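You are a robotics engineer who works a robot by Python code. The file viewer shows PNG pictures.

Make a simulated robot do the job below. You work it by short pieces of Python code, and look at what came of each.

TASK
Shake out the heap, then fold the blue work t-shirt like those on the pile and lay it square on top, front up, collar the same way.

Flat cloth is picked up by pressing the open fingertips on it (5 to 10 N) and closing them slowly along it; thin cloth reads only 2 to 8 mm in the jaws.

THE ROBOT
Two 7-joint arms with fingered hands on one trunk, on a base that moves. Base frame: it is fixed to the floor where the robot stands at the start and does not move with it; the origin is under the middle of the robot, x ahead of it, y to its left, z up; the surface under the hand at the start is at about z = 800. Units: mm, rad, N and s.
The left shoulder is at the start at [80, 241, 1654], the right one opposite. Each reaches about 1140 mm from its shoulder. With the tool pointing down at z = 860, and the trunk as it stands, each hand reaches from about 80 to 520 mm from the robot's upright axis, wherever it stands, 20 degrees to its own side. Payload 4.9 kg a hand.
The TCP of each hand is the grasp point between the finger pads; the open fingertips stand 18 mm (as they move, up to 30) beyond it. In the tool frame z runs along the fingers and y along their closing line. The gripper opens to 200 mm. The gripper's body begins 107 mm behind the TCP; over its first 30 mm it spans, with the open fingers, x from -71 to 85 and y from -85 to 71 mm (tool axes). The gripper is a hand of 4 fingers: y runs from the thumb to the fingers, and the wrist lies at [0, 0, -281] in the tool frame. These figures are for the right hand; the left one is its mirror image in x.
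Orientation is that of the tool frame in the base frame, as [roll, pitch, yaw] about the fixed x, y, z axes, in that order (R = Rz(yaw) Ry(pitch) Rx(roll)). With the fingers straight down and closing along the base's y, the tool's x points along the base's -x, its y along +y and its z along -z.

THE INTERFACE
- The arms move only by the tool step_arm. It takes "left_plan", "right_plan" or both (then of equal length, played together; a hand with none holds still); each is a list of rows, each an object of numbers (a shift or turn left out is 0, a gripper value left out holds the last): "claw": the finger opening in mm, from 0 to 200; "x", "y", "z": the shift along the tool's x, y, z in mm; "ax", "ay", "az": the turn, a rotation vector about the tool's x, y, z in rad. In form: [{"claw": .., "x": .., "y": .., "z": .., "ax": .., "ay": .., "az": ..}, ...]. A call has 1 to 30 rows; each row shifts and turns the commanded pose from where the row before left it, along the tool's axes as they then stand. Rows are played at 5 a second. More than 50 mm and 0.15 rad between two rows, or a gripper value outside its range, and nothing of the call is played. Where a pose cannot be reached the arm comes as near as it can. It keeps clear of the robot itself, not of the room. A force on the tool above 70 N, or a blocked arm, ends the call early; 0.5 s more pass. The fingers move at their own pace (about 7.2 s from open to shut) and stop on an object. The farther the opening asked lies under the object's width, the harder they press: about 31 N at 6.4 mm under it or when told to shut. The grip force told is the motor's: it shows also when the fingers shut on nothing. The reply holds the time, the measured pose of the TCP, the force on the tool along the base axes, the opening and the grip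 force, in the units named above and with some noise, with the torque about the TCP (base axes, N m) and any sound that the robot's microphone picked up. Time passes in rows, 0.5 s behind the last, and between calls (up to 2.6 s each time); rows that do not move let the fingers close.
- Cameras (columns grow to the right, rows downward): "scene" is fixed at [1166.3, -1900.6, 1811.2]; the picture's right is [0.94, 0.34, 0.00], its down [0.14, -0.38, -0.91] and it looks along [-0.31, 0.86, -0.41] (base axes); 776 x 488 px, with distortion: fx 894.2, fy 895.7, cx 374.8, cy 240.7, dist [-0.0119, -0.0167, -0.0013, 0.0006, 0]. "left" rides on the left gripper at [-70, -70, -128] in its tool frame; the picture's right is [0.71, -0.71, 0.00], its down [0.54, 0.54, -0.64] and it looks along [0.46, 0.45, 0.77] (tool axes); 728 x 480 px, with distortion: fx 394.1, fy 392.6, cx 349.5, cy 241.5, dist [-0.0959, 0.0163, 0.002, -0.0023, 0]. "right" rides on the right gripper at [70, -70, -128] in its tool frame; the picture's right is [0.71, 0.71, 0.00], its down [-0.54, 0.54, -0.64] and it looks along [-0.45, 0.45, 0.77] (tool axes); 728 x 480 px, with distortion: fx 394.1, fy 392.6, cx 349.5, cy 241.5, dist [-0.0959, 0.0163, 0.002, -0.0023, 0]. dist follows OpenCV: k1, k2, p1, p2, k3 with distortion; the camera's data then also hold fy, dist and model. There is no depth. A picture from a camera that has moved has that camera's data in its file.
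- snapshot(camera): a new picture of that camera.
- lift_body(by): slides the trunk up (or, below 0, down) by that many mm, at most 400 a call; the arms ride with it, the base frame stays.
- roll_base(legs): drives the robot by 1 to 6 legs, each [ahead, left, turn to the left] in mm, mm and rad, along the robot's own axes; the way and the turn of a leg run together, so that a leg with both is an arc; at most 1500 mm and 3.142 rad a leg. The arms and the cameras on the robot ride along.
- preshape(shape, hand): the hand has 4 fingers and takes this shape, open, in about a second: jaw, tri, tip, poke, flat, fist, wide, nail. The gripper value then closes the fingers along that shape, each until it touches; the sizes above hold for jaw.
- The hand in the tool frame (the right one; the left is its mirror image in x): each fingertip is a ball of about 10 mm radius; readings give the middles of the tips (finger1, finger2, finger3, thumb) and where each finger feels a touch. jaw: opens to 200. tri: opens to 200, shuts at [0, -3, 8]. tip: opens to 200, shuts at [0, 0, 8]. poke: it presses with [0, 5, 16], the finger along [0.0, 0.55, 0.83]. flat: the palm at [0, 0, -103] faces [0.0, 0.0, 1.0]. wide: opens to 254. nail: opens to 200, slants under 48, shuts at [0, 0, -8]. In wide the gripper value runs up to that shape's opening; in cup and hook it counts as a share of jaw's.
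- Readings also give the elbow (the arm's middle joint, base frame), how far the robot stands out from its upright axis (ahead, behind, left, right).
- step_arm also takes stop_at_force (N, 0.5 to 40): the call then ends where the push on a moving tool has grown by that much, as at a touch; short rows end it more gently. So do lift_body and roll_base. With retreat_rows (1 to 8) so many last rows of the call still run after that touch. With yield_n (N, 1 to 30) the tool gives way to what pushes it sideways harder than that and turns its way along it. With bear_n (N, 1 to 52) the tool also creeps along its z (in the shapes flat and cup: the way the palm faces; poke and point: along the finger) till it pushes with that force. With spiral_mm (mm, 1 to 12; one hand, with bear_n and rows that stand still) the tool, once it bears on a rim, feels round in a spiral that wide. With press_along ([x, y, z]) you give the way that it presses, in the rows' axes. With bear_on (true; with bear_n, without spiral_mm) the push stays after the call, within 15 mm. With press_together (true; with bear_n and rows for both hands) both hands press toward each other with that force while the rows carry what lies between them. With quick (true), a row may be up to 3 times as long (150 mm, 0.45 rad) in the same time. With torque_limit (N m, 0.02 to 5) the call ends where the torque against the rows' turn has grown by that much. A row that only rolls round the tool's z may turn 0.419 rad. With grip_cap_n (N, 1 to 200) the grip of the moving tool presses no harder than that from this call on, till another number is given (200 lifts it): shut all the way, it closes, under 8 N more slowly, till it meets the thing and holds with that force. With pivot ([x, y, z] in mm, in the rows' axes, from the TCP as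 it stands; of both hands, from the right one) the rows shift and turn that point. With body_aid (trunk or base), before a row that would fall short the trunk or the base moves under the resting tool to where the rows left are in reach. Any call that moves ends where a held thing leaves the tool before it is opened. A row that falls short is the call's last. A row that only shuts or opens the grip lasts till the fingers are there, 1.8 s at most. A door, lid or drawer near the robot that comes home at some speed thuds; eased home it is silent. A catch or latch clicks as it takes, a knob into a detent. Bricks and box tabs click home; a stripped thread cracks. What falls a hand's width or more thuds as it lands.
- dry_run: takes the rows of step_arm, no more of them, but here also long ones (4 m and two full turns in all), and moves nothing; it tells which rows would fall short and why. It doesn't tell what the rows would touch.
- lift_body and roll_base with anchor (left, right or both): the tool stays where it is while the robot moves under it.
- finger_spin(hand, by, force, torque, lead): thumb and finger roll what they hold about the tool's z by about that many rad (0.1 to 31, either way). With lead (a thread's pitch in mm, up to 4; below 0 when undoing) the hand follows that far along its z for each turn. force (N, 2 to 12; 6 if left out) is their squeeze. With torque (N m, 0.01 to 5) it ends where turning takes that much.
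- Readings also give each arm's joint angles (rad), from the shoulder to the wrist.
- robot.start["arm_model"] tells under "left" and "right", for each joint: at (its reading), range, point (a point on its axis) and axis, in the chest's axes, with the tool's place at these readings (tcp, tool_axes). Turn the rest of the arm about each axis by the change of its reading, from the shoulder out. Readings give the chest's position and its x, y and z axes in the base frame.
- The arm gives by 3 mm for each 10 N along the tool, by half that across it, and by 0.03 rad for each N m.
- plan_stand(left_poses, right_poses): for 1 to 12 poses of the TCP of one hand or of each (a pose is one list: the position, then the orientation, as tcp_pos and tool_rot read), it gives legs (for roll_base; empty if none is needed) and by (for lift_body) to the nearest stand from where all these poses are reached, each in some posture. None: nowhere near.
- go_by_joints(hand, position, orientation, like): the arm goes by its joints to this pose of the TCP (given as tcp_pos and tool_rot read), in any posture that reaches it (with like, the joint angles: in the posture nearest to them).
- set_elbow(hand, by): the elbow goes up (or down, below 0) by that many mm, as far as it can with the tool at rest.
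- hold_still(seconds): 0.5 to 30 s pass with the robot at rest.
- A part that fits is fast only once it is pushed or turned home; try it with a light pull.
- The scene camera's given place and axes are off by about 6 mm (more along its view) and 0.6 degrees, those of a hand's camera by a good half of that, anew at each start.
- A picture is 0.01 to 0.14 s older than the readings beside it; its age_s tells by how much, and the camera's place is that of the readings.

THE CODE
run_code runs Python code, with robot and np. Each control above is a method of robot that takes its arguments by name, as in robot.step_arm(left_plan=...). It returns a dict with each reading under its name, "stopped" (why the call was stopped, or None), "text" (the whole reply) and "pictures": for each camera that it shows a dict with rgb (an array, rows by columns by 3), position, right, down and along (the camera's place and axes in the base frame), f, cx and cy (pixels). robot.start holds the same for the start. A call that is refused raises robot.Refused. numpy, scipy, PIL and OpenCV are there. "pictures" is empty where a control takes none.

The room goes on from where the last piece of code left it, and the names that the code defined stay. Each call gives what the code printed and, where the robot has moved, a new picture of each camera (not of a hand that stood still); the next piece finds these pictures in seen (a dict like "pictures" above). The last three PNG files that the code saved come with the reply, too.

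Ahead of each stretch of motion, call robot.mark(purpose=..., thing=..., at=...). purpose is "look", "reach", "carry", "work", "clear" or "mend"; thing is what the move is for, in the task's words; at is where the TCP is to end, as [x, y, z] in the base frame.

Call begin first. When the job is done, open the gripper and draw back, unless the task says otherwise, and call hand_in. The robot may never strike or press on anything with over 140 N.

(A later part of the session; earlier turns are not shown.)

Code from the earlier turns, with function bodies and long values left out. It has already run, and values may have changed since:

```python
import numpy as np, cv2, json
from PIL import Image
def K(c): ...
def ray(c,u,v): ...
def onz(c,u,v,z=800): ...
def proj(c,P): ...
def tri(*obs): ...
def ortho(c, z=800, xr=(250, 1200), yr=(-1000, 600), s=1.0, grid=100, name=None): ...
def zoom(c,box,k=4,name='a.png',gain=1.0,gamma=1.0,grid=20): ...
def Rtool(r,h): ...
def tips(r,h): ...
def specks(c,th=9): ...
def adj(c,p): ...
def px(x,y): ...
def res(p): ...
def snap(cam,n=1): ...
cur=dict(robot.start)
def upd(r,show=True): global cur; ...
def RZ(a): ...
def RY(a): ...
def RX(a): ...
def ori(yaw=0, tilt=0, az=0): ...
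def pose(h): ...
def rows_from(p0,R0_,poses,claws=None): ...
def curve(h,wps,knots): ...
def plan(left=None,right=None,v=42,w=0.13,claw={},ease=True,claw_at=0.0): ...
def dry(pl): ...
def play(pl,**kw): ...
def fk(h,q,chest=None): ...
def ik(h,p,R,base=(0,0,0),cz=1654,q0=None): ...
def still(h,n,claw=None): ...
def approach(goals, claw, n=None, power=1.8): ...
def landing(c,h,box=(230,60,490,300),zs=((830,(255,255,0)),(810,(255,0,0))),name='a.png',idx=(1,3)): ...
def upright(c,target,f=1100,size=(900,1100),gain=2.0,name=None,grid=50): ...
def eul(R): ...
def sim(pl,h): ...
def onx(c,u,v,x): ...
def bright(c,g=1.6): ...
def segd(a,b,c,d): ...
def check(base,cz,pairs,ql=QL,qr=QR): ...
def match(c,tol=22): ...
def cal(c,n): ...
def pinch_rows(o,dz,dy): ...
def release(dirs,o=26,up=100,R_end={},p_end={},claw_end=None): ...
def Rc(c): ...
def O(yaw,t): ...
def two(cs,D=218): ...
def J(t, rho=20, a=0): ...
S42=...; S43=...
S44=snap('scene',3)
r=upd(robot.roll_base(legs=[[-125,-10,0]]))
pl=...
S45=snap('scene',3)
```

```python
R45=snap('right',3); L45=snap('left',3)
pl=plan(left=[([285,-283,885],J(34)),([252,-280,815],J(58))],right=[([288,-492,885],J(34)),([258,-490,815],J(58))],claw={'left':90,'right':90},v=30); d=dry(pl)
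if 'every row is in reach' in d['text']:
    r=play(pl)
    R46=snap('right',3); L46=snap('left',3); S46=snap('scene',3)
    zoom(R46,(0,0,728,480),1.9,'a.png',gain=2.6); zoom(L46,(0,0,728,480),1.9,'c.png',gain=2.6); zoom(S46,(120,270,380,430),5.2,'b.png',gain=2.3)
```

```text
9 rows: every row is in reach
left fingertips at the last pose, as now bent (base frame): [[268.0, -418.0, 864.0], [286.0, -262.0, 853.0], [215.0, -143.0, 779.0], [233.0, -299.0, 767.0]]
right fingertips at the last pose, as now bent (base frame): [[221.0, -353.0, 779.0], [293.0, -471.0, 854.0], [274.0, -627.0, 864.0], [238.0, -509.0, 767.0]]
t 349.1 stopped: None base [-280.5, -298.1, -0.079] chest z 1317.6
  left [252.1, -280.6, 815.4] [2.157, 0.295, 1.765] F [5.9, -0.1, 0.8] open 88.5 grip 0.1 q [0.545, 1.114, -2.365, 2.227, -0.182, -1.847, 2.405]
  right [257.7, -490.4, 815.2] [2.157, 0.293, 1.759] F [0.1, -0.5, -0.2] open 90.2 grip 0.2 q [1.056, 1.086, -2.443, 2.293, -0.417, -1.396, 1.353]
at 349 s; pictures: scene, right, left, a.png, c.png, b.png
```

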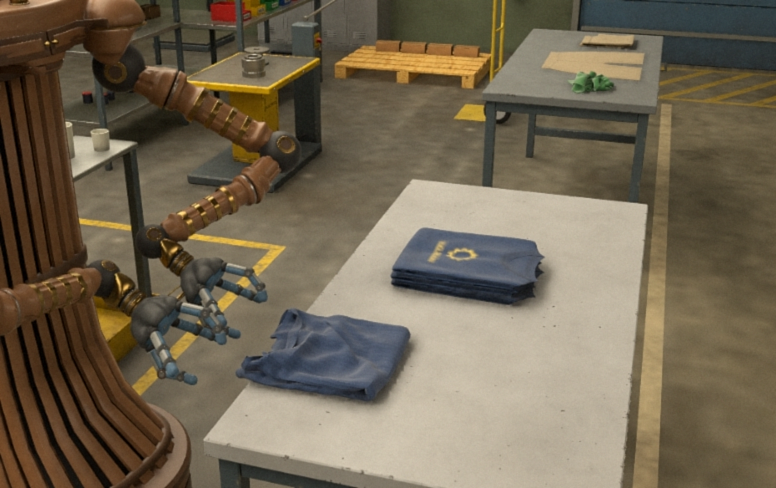

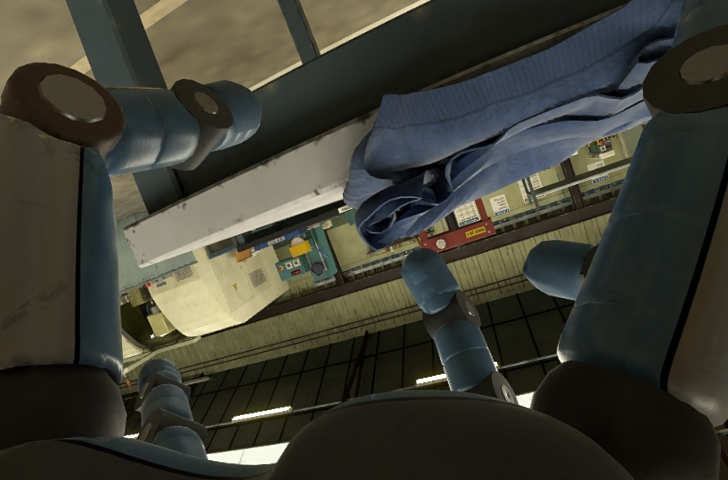

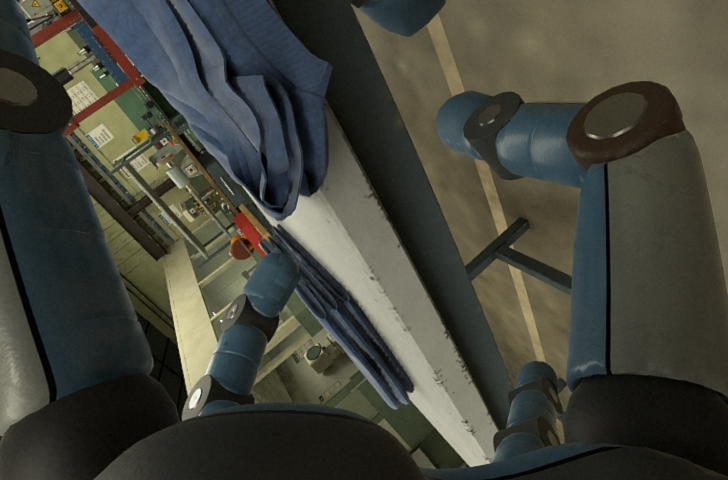

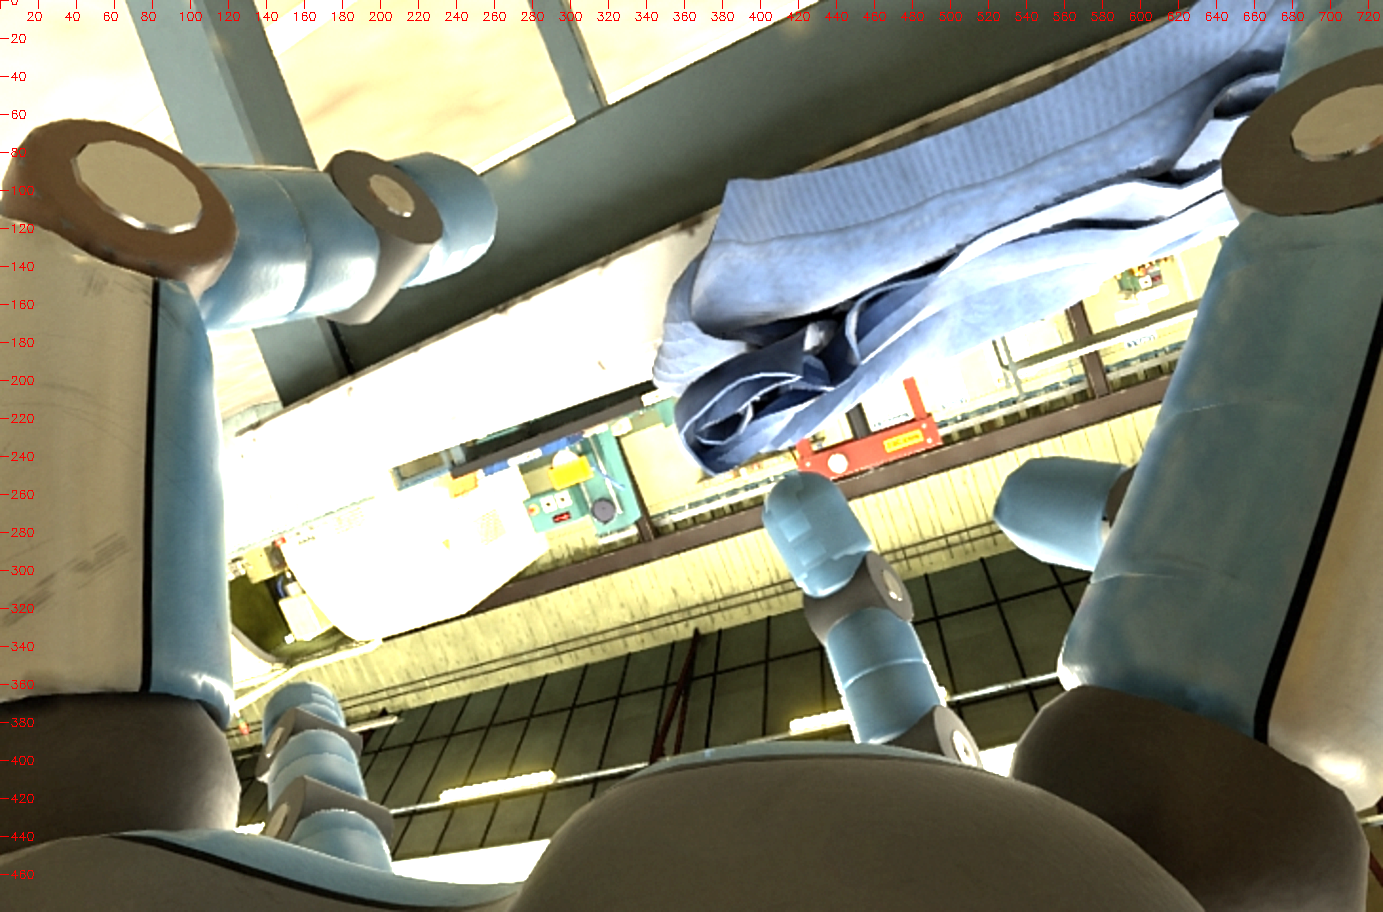

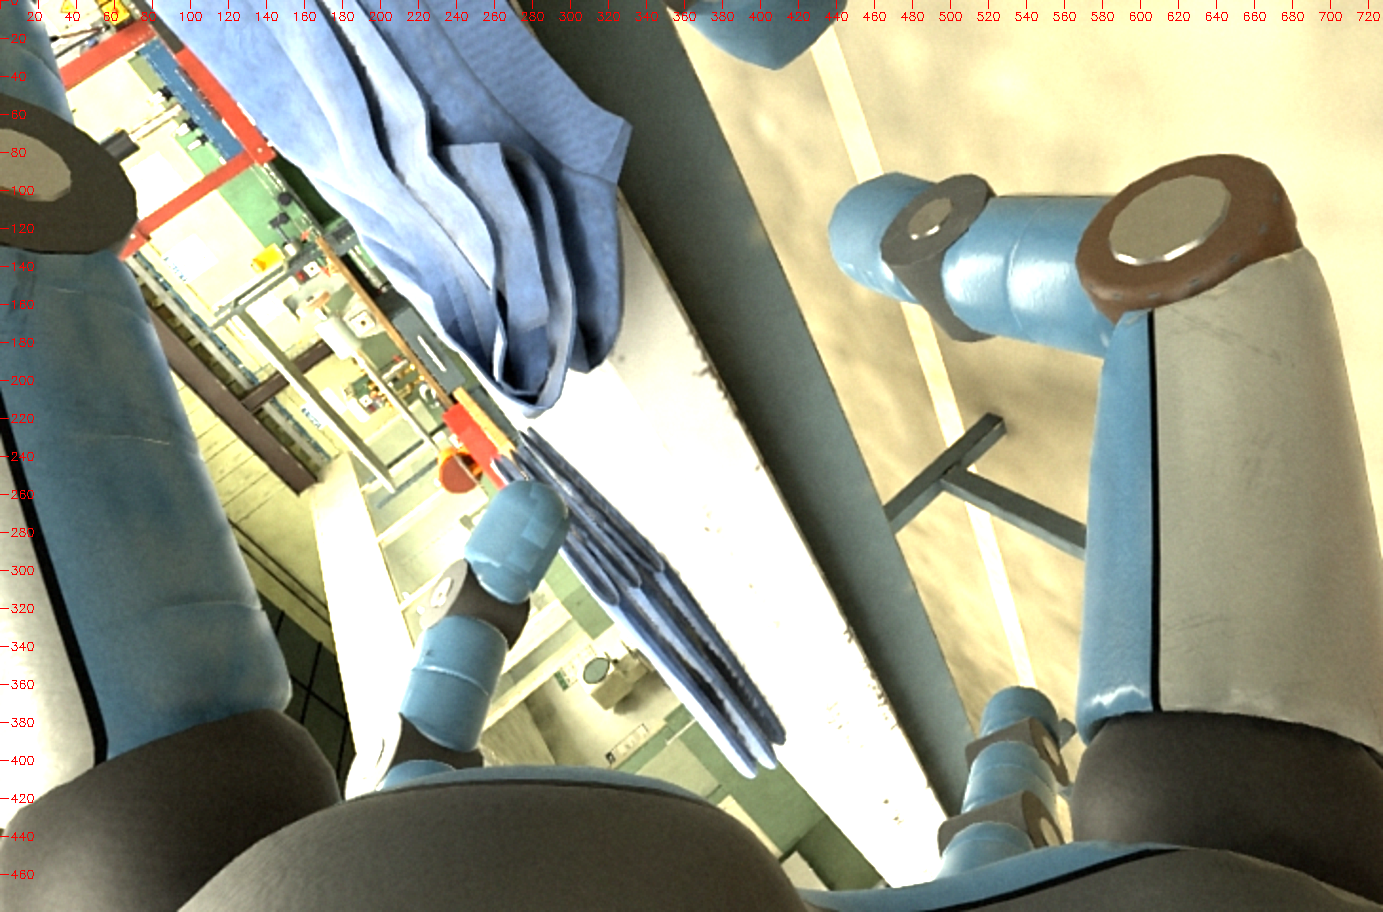

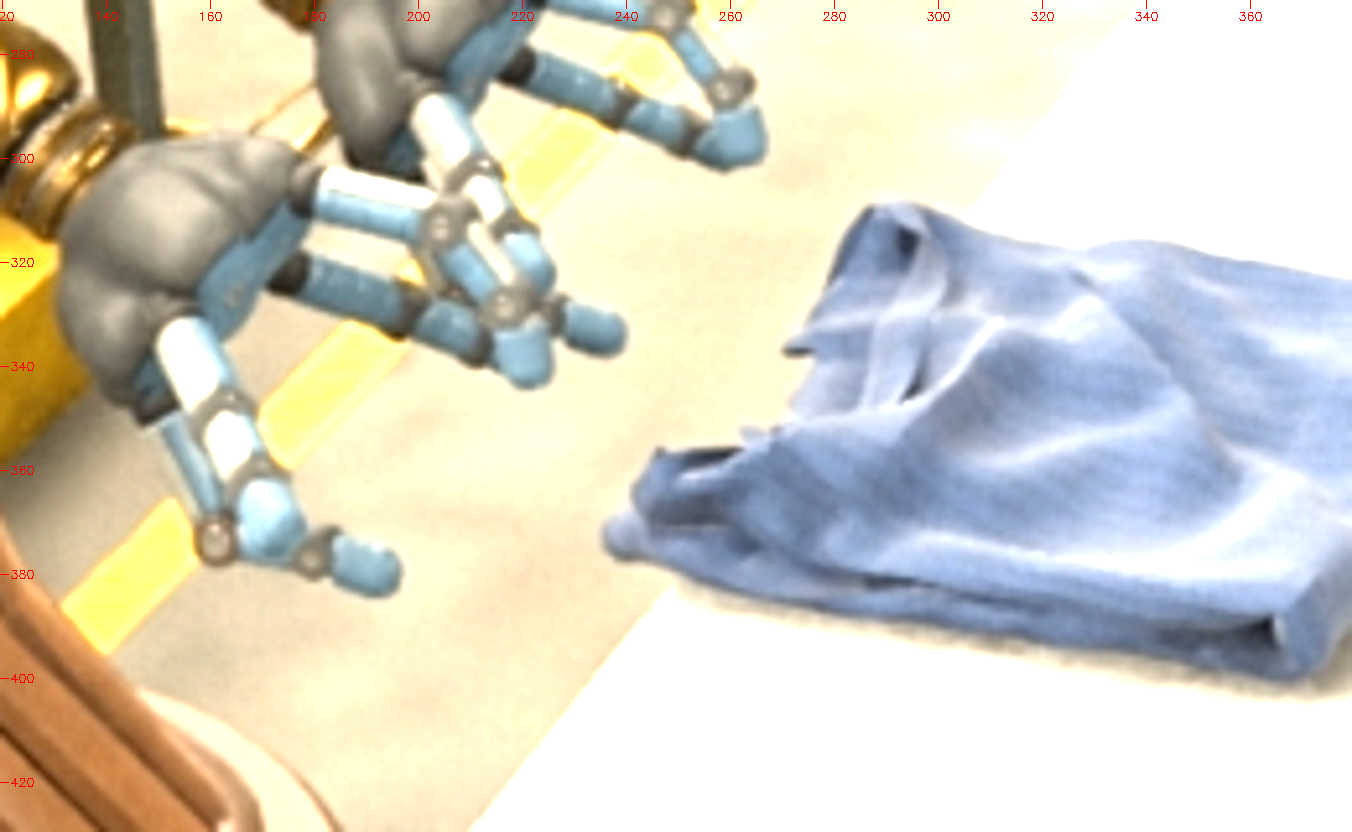

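```python
a=zoom(R45,(280,0,500,230),3.2,None,gain=2.6); b=zoom(R46,(280,60,500,290),3.2,None,gain=2.2); Image.fromarray(np.hstack([a,b])).save('a.png')
a=zoom(L45,(240,0,460,260),3.2,None,gain=2.6); b=zoom(L46,(200,30,420,290),3.2,None,gain=2.2); Image.fromarray(np.hstack([a,b])).save('b.png')
```

```text
at 349 s; pictures: a.png, b.png
```

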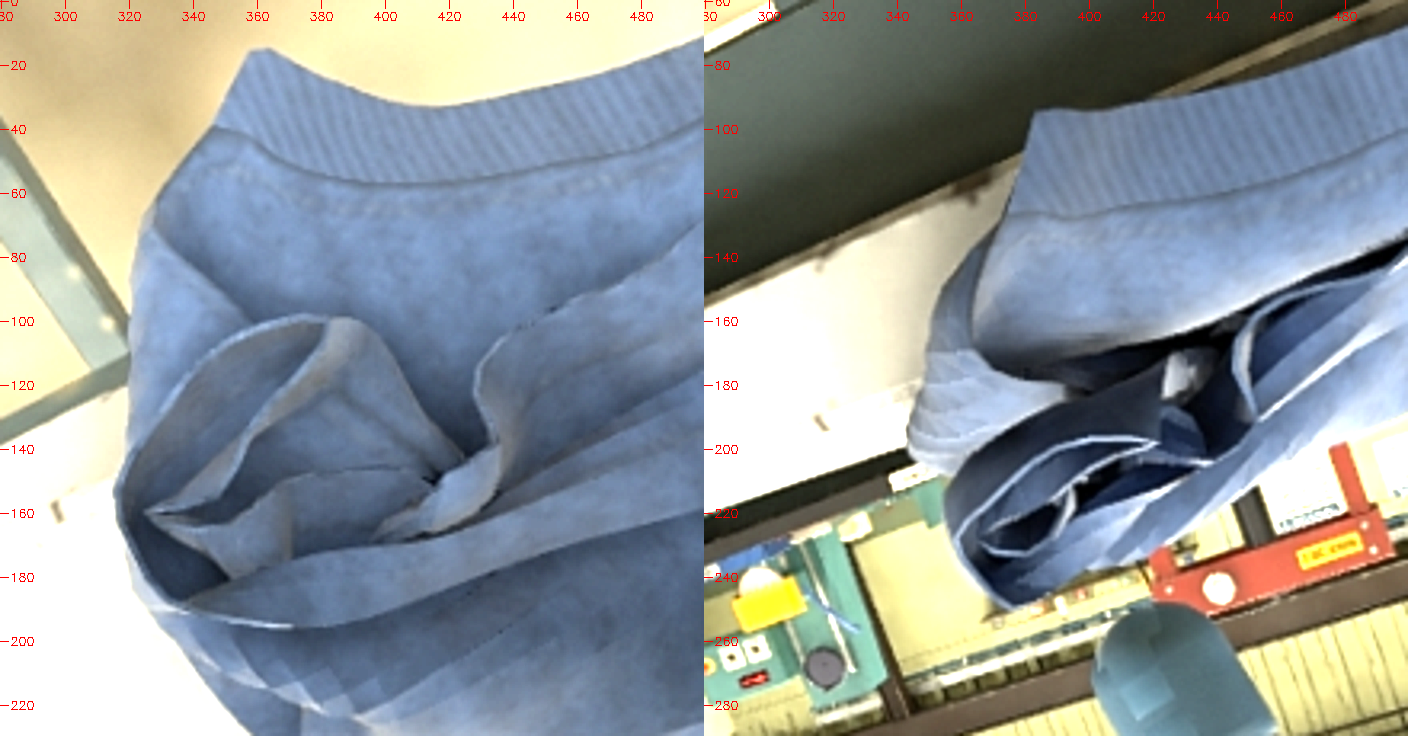

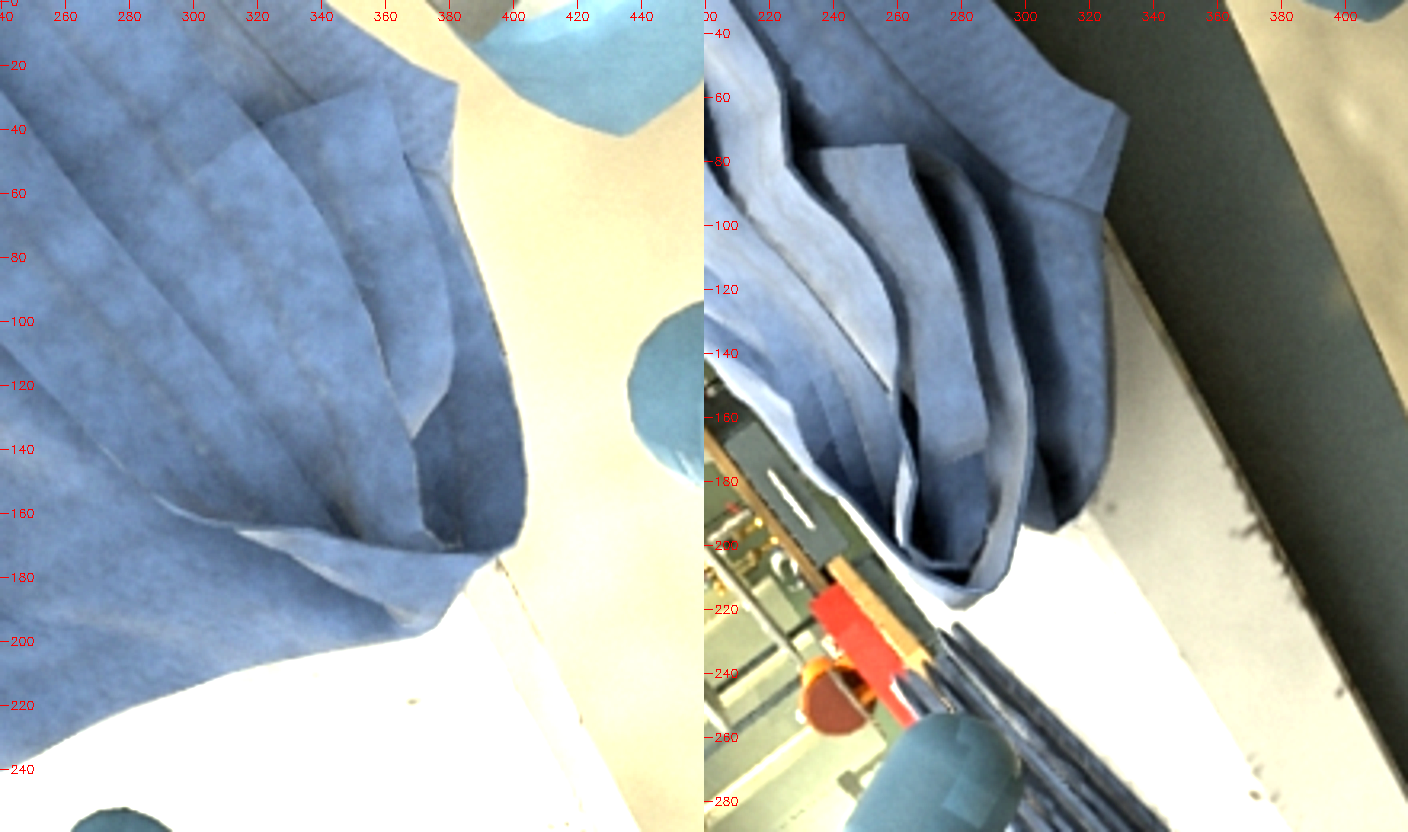

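```python
for nm,p1,p2 in (('R neck',(358,16),(382.5,94.5)),('R rib end',(347,39),(375,125)),('R shoulder fold',(325,70),(364,169)),('R tab',(383,100),(421,198)),('R inner corner',(326,160),(366,228)),('R front hem corner',(338,189),(367,243)),('R back hem',(430,115),(448,162)),('chip',(297.5,160),(316.5,192))):
    print(nm,tri((R45,*p1),(R46,*p2)))
for nm,p1,p2 in (('L neck',(383,27),(332.5,66)),('L rib end',(380,55),(324,96)),('L tab',(360,26),(262.5,75)),('L inner',(369,137),(266,171)),('L corner',(384,172),(283,212)),('L top corner',(371,198),(279,220)),('L back hem',(321,38),(226,76))):
    print(nm,tri((L45,*p1),(L46,*p2)))
# table edge lines: from above at z=802, from the front on that x
print([np.round(onz(R45,u,v,802)).tolist() for u,v in ((300,153),(200,206),(122,250))])
print([np.round(onz(L45,u,v,802)).tolist() for u,v in ((385,184),(405,222),(450,300),(490,385))])
print(tips(cur,'left'),tips(cur,'right'))
```

```text
R neck (array([ 322.5, -464.2,  763.7]), [0.4, 0.4])
R rib end (array([ 327.5, -474.8,  776.7]), [0.3, 0.3])
R shoulder fold (array([ 330.3, -491.2,  797.4]), [0.5, 0.5])
R tab (array([ 347.3, -466.4,  825.9]), [0.4, 0.4])
R inner corner (array([ 364.3, -510.1,  833. ]), [0.2, 0.2])
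R front hem corner (array([ 378.4, -513.3,  844.2]), [3.5, 3.5])
R back hem (array([ 378.5, -444.1,  810.8]), [0.7, 0.7])
chip (array([ 380.2, -539.1,  796.4]), [0.1, 0.1])
L neck (array([ 332.3, -316.7,  762.2]), [1.1, 1.1])
L rib end (array([ 338.5, -303.6,  772.5]), [1.4, 1.4])
L tab (array([ 337.2, -330.6,  798.5]), [0.1, 0.1])
L inner (array([ 351.7, -279. ,  824.1]), [1.4, 1.4])
L corner (array([ 350.1, -253.4,  829.2]), [1.6, 1.6])
L top corner (array([ 363.9, -241.9,  833.6]), [0.3, 0.3])
L back hem (array([ 355.9, -336.5,  812.1]), [1.0, 1.0])
[[372.0, -532.0, 802.0], [379.0, -622.0, 802.0], [386.0, -713.0, 802.0]]
[[363.0, -229.0, 802.0], [361.0, -192.0, 802.0], [354.0, -93.0, 802.0], [350.0, 73.0, 802.0]]
[[ 267.6 -418.3  864.1]
 [ 285.4 -262.2  854.2]
 [ 213.6 -143.6  780.2]
 [ 232.8 -298.9  767.5]] [[ 218.9 -353.   780. ]
 [ 292.3 -472.4  854.5]
 [ 273.1 -627.6  863.9]
 [ 237.2 -509.5  767.5]]
at 349 s; pictures: none, as the robot has not moved
```

```python
def from_thumb(xt,zt,y,t,o):
    R=J(t); p=np.array([xt,0,zt])+(o/2+10)*R[:,1]-8*R[:,2]; p[1]=y; return p,R
YL,YR=-278,-485
WL=[from_thumb(262,738,YL,60,130),from_thumb(346,744,YL,61,130)]
WR=[from_thumb(268,716,YR,60,156),from_thumb(351,718,YR,61,156)]
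print([np.round(w[0]) for w in WL+WR])
pl=plan(left=WL,right=WR,claw={'left':130,'right':156},v=10); d=dry(pl)
print(np.round(sim(pl,'right')))
```

```text
[array([ 290., -278.,  803.]), array([ 373., -278.,  810.]), array([ 302., -485.,  792.]), array([ 384., -485.,  794.])]
16 rows: every row is in reach
left fingertips at the last pose, as now bent (base frame): [[386.0, -415.0, 858.0], [405.0, -260.0, 849.0], [338.0, -141.0, 771.0], [356.0, -296.0, 760.0]]
right fingertips at the last pose, as now bent (base frame): [[349.0, -347.0, 756.0], [417.0, -465.0, 835.0], [398.0, -621.0, 844.0], [367.0, -503.0, 745.0]]
[[ 261. -490.  813.]
 [ 267. -489.  808.]
 [ 274. -488.  803.]
 [ 282. -486.  798.]
 [ 291. -486.  794.]
 [ 300. -485.  792.]
 [ 309. -485.  792.]
 [ 319. -485.  792.]
 [ 328. -485.  792.]
 [ 338. -485.  792.]
 [ 347. -485.  792.]
 [ 356. -485.  792.]
 [ 365. -485.  793.]
 [ 374. -485.  793.]
 [ 381. -485.  794.]
 [ 384. -485.  794.]]
at 349 s; pictures: scene
```

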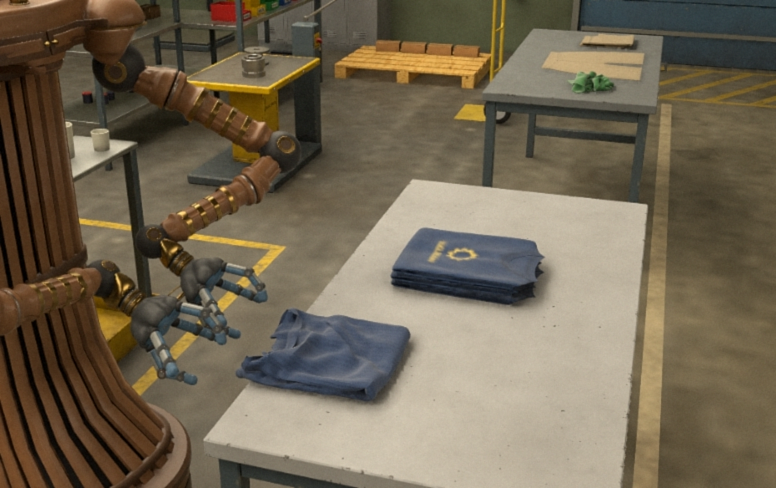

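```python
r=play(pl)
R47=snap('right',3); L47=snap('left',3); S47=snap('scene',3)
zoom(R47,(0,0,728,480),1.8,'a.png',gain=2.4); zoom(L47,(0,0,728,480),1.8,'c.png',gain=2.4); zoom(S47,(160,270,400,430),5.6,'b.png',gain=2.3)
print(tips(cur,'left'),tips(cur,'right'))
```

```text
t 352.5 stopped: None base [-280.5, -298.1, -0.079] chest z 1318.3
  left [373.3, -278.4, 808.1] [2.103, 0.304, 1.745] F [5.4, -0.2, 0.5] open 129.5 grip 0.1 q [0.597, 1.152, -2.257, 2.025, -0.175, -1.59, 2.33]
  right [385.1, -484.3, 794.0] [2.107, 0.304, 1.747] F [-1.7, 1.3, 0.4] open 152.5 grip 0.1 q [0.922, 1.059, -2.241, 2.011, -0.337, -1.206, 1.354]
[[ 385.7 -416.2  857.4]
 [ 414.4 -253.8  865.1]
 [ 337.3 -141.2  771. ]
 [ 346.8 -304.1  743.5]] [[ 347.7 -347.1  756.7]
 [ 431.8 -454.9  861.3]
 [ 398.5 -621.4  843.7]
 [ 351.6 -514.4  717.9]]
at 353 s; pictures: scene, right, left, a.png, c.png, b.png
```

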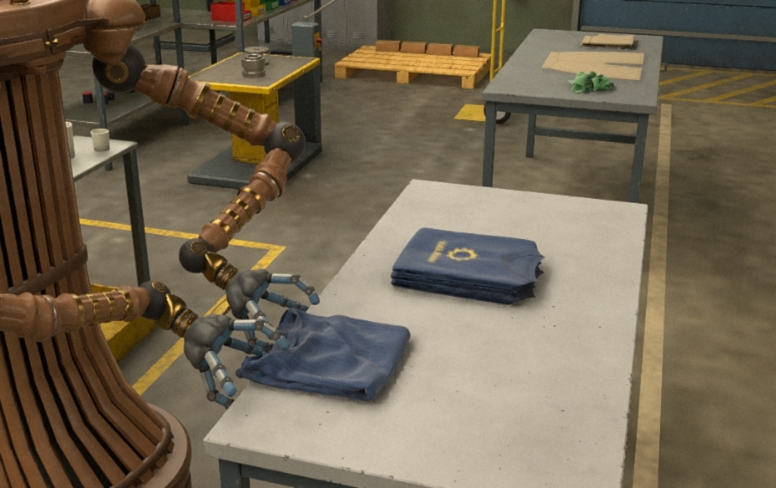

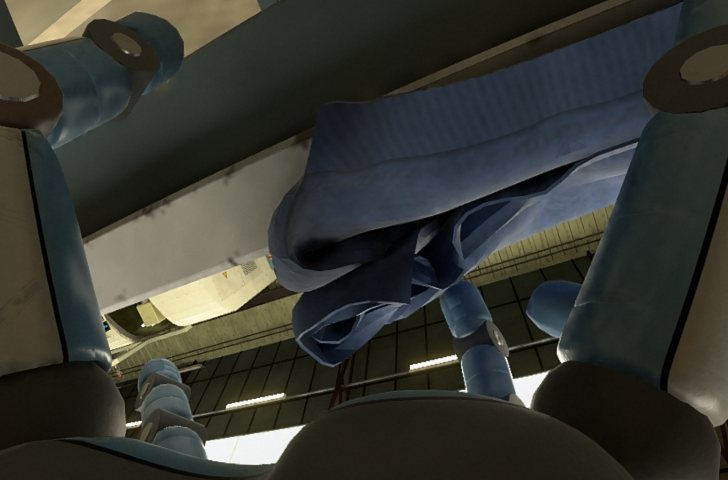

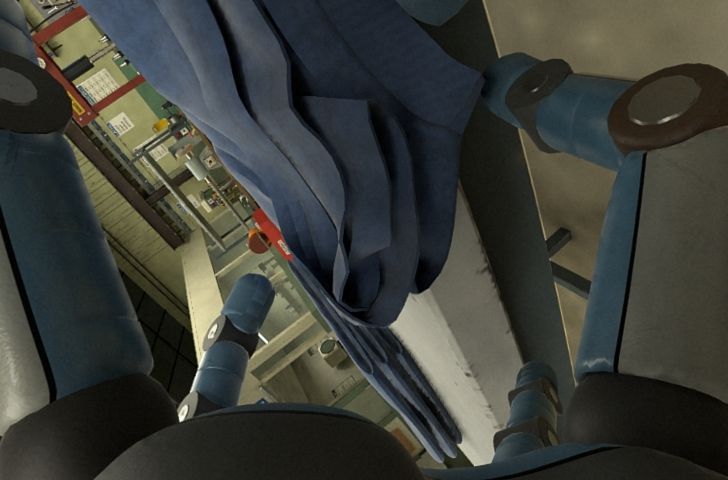

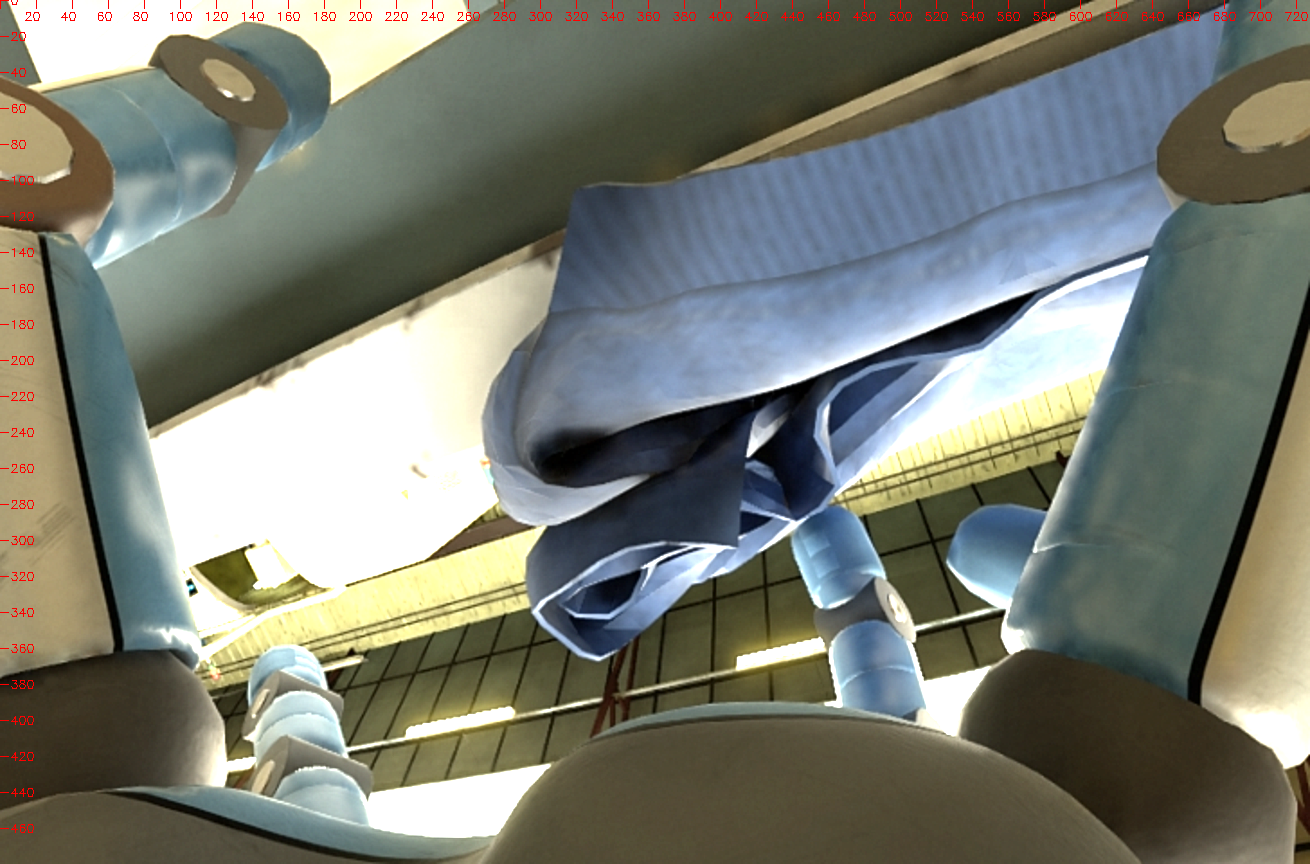

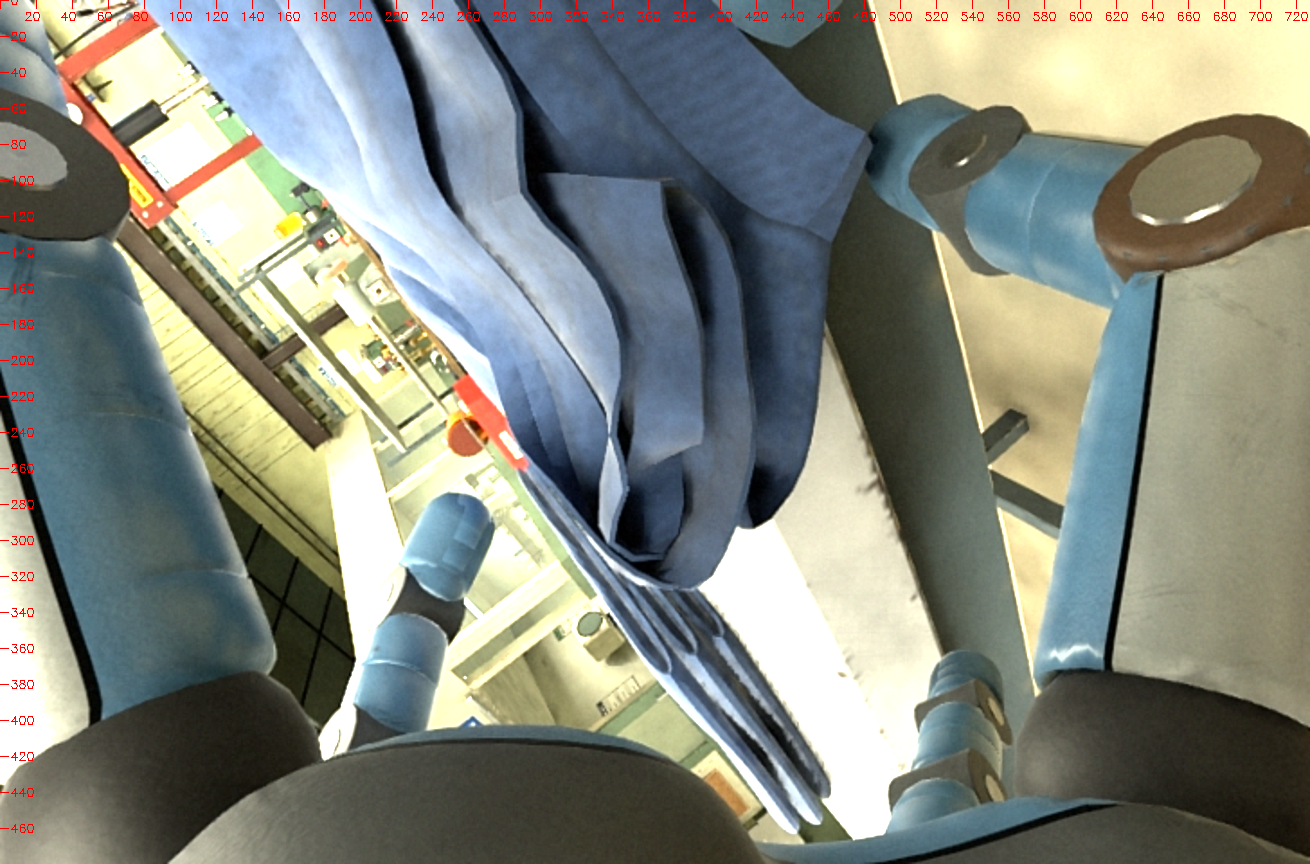

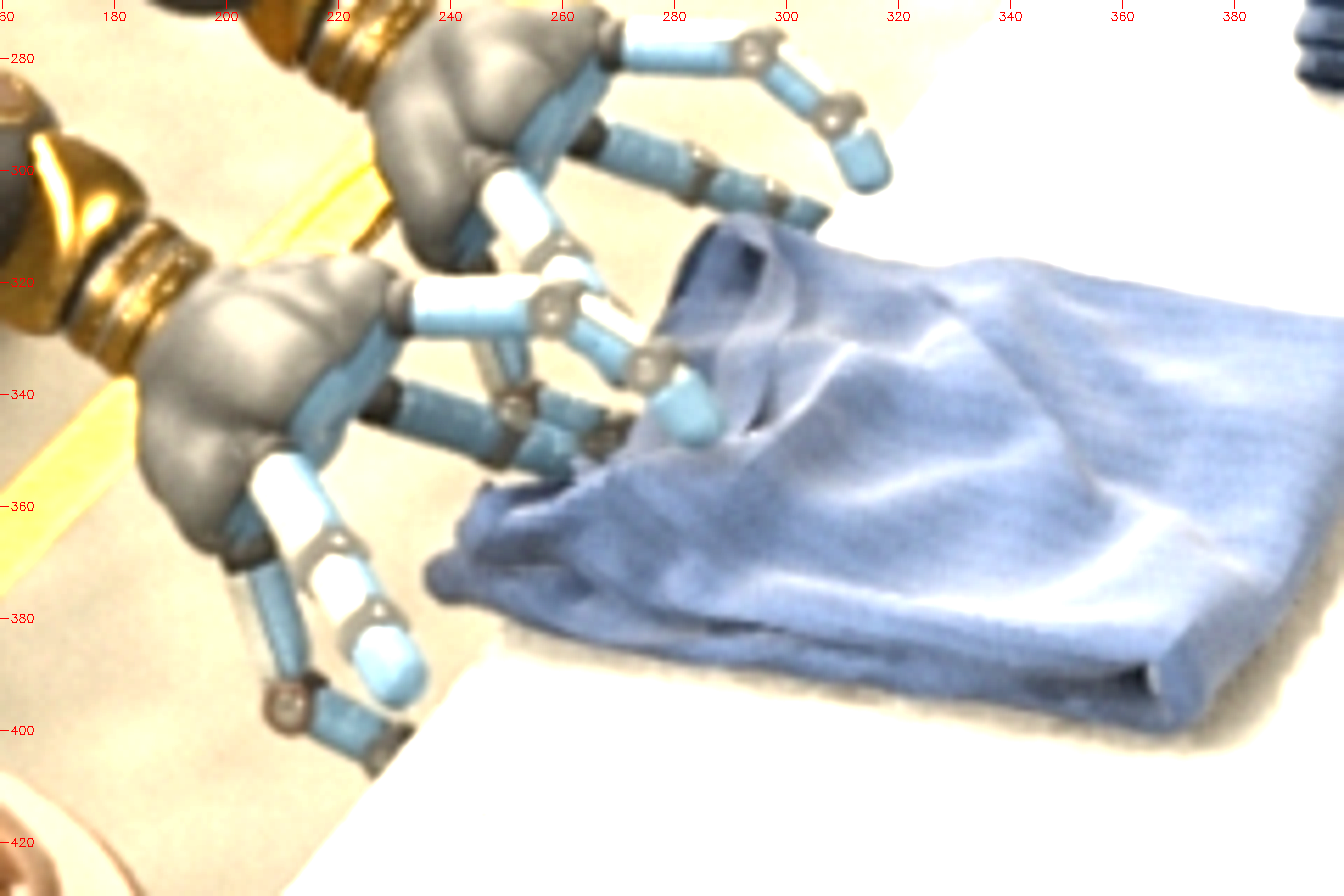

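```python
KR=np.array([[152.5,351.6,-514.4,718,61],[110,355,-500,757,60],[80,357,-494,785,57],[50,358,-494,807,48],[25,361,-494,815,39],[10,365,-494,820,35]])
KL=np.array([[152.5,346.8,-304,743.5,61],[129.5,346.8,-304,743.5,61],[110,348,-294,757,60],[80,349,-285,785,57],[50,350,-283,807,48],[25,353,-283,815,39],[10,357,-283,820,35]])
pl={}; os_=np.maximum(152.5-5.3*np.arange(1,31),0)
for h,K,omax in (('left',KL,129.5),('right',KR,152.5)):
    ps=[];cl=[]
    for o in os_:
        oe=max(o,10); k=[np.interp(-oe,-K[:,0],K[:,j]) for j in range(1,5)]; R=J(k[3])
        ps.append((np.array(k[:3])+(min(oe,omax)/2+10)*R[:,1]-8*R[:,2],R)); cl.append(float(min(o,omax)))
    pl[h+'_plan']=rows_from(*pose(h),ps,cl)
    print(h); 
    for i in (0,8,13,19,24,29):
        p,R=ps[i]; print(np.round(p),'side',np.round(p+R@[144,0,-12]),np.round(p+R@[-144,0,-12]),cl[i])
    print('squeezed',np.round(p+R@[118,0,6]),np.round(p+R@[-118,0,6]))
d=dry(pl)
if 'every row is in reach' in d['text']:
    robot.mark(purpose='work',thing='folded blue t-shirt (grip both shoulders with all layers)',at=[368,-384,834])
    r=play(pl)
    R48=snap('right',3); L48=snap('left',3); S48=snap('scene',3)
    zoom(R48,(150,0,650,380),2.6,'a.png',gain=2.4); zoom(L48,(100,0,600,380),2.6,'c.png',gain=2.4); zoom(S48,(160,270,420,430),5.2,'b.png',gain=2.3)
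```

```text
left
[ 374. -278.  809.] side [ 339. -143.  772.] [ 387. -414.  858.] 129.5
[ 371. -271.  816.] side [ 336. -136.  780.] [ 386. -406.  865.] 104.80000000000001
[ 368. -268.  829.] side [ 331. -133.  795.] [ 385. -403.  877.] 78.3
[ 366. -272.  836.] side [ 324. -136.  809.] [ 391. -407.  880.] 46.5
[ 364. -276.  834.] side [ 318. -141.  814.] [ 396. -411.  874.] 20.0
[ 364. -278.  835.] side [ 317. -143.  816.] [ 397. -413.  873.] 0.0
squeezed [ 334. -167.  807.] [ 400. -389.  853.]
right
[ 383. -484.  795.] side [ 349. -349.  758.] [ 397. -619.  844.] 147.2
[ 378. -478.  816.] side [ 343. -342.  780.] [ 393. -613.  865.] 104.80000000000001
[ 376. -477.  829.] side [ 339. -342.  795.] [ 393. -613.  877.] 78.3
[ 374. -483.  836.] side [ 332. -347.  809.] [ 399. -618.  880.] 46.5
[ 372. -487.  834.] side [ 326. -352.  814.] [ 404. -622.  874.] 20.0
[ 372. -489.  835.] side [ 325. -354.  816.] [ 405. -624.  873.] 0.0
squeezed [ 342. -378.  807.] [ 408. -600.  853.]
30 rows: every row is in reach
left fingertips at the last pose, as now bent (base frame): [[397.0, -415.0, 874.0], [426.0, -252.0, 868.0], [316.0, -140.0, 817.0], [312.0, -302.0, 788.0]]
right fingertips at the last pose, as now bent (base frame): [[323.0, -351.0, 816.0], [443.0, -458.0, 875.0], [405.0, -625.0, 874.0], [309.0, -518.0, 780.0]]
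t 359.6 stopped: None base [-280.5, -298.1, -0.079] chest z 1319.0
  left [364.0, -277.5, 835.3] [2.557, 0.197, 1.859] F [4.8, -1.9, 0.5] open 21.0 grip 31.0 q [0.653, 1.258, -2.004, 2.094, 0.456, -1.454, 2.087]
  right [371.5, -487.7, 834.6] [2.553, 0.199, 1.862] F [-0.7, 1.5, 0.9] open 19.2 grip 30.7 q [0.845, 1.258, -2.007, 2.098, 0.442, -1.25, 1.105]
at 360 s; pictures: scene, right, left, a.png, c.png, b.png
```

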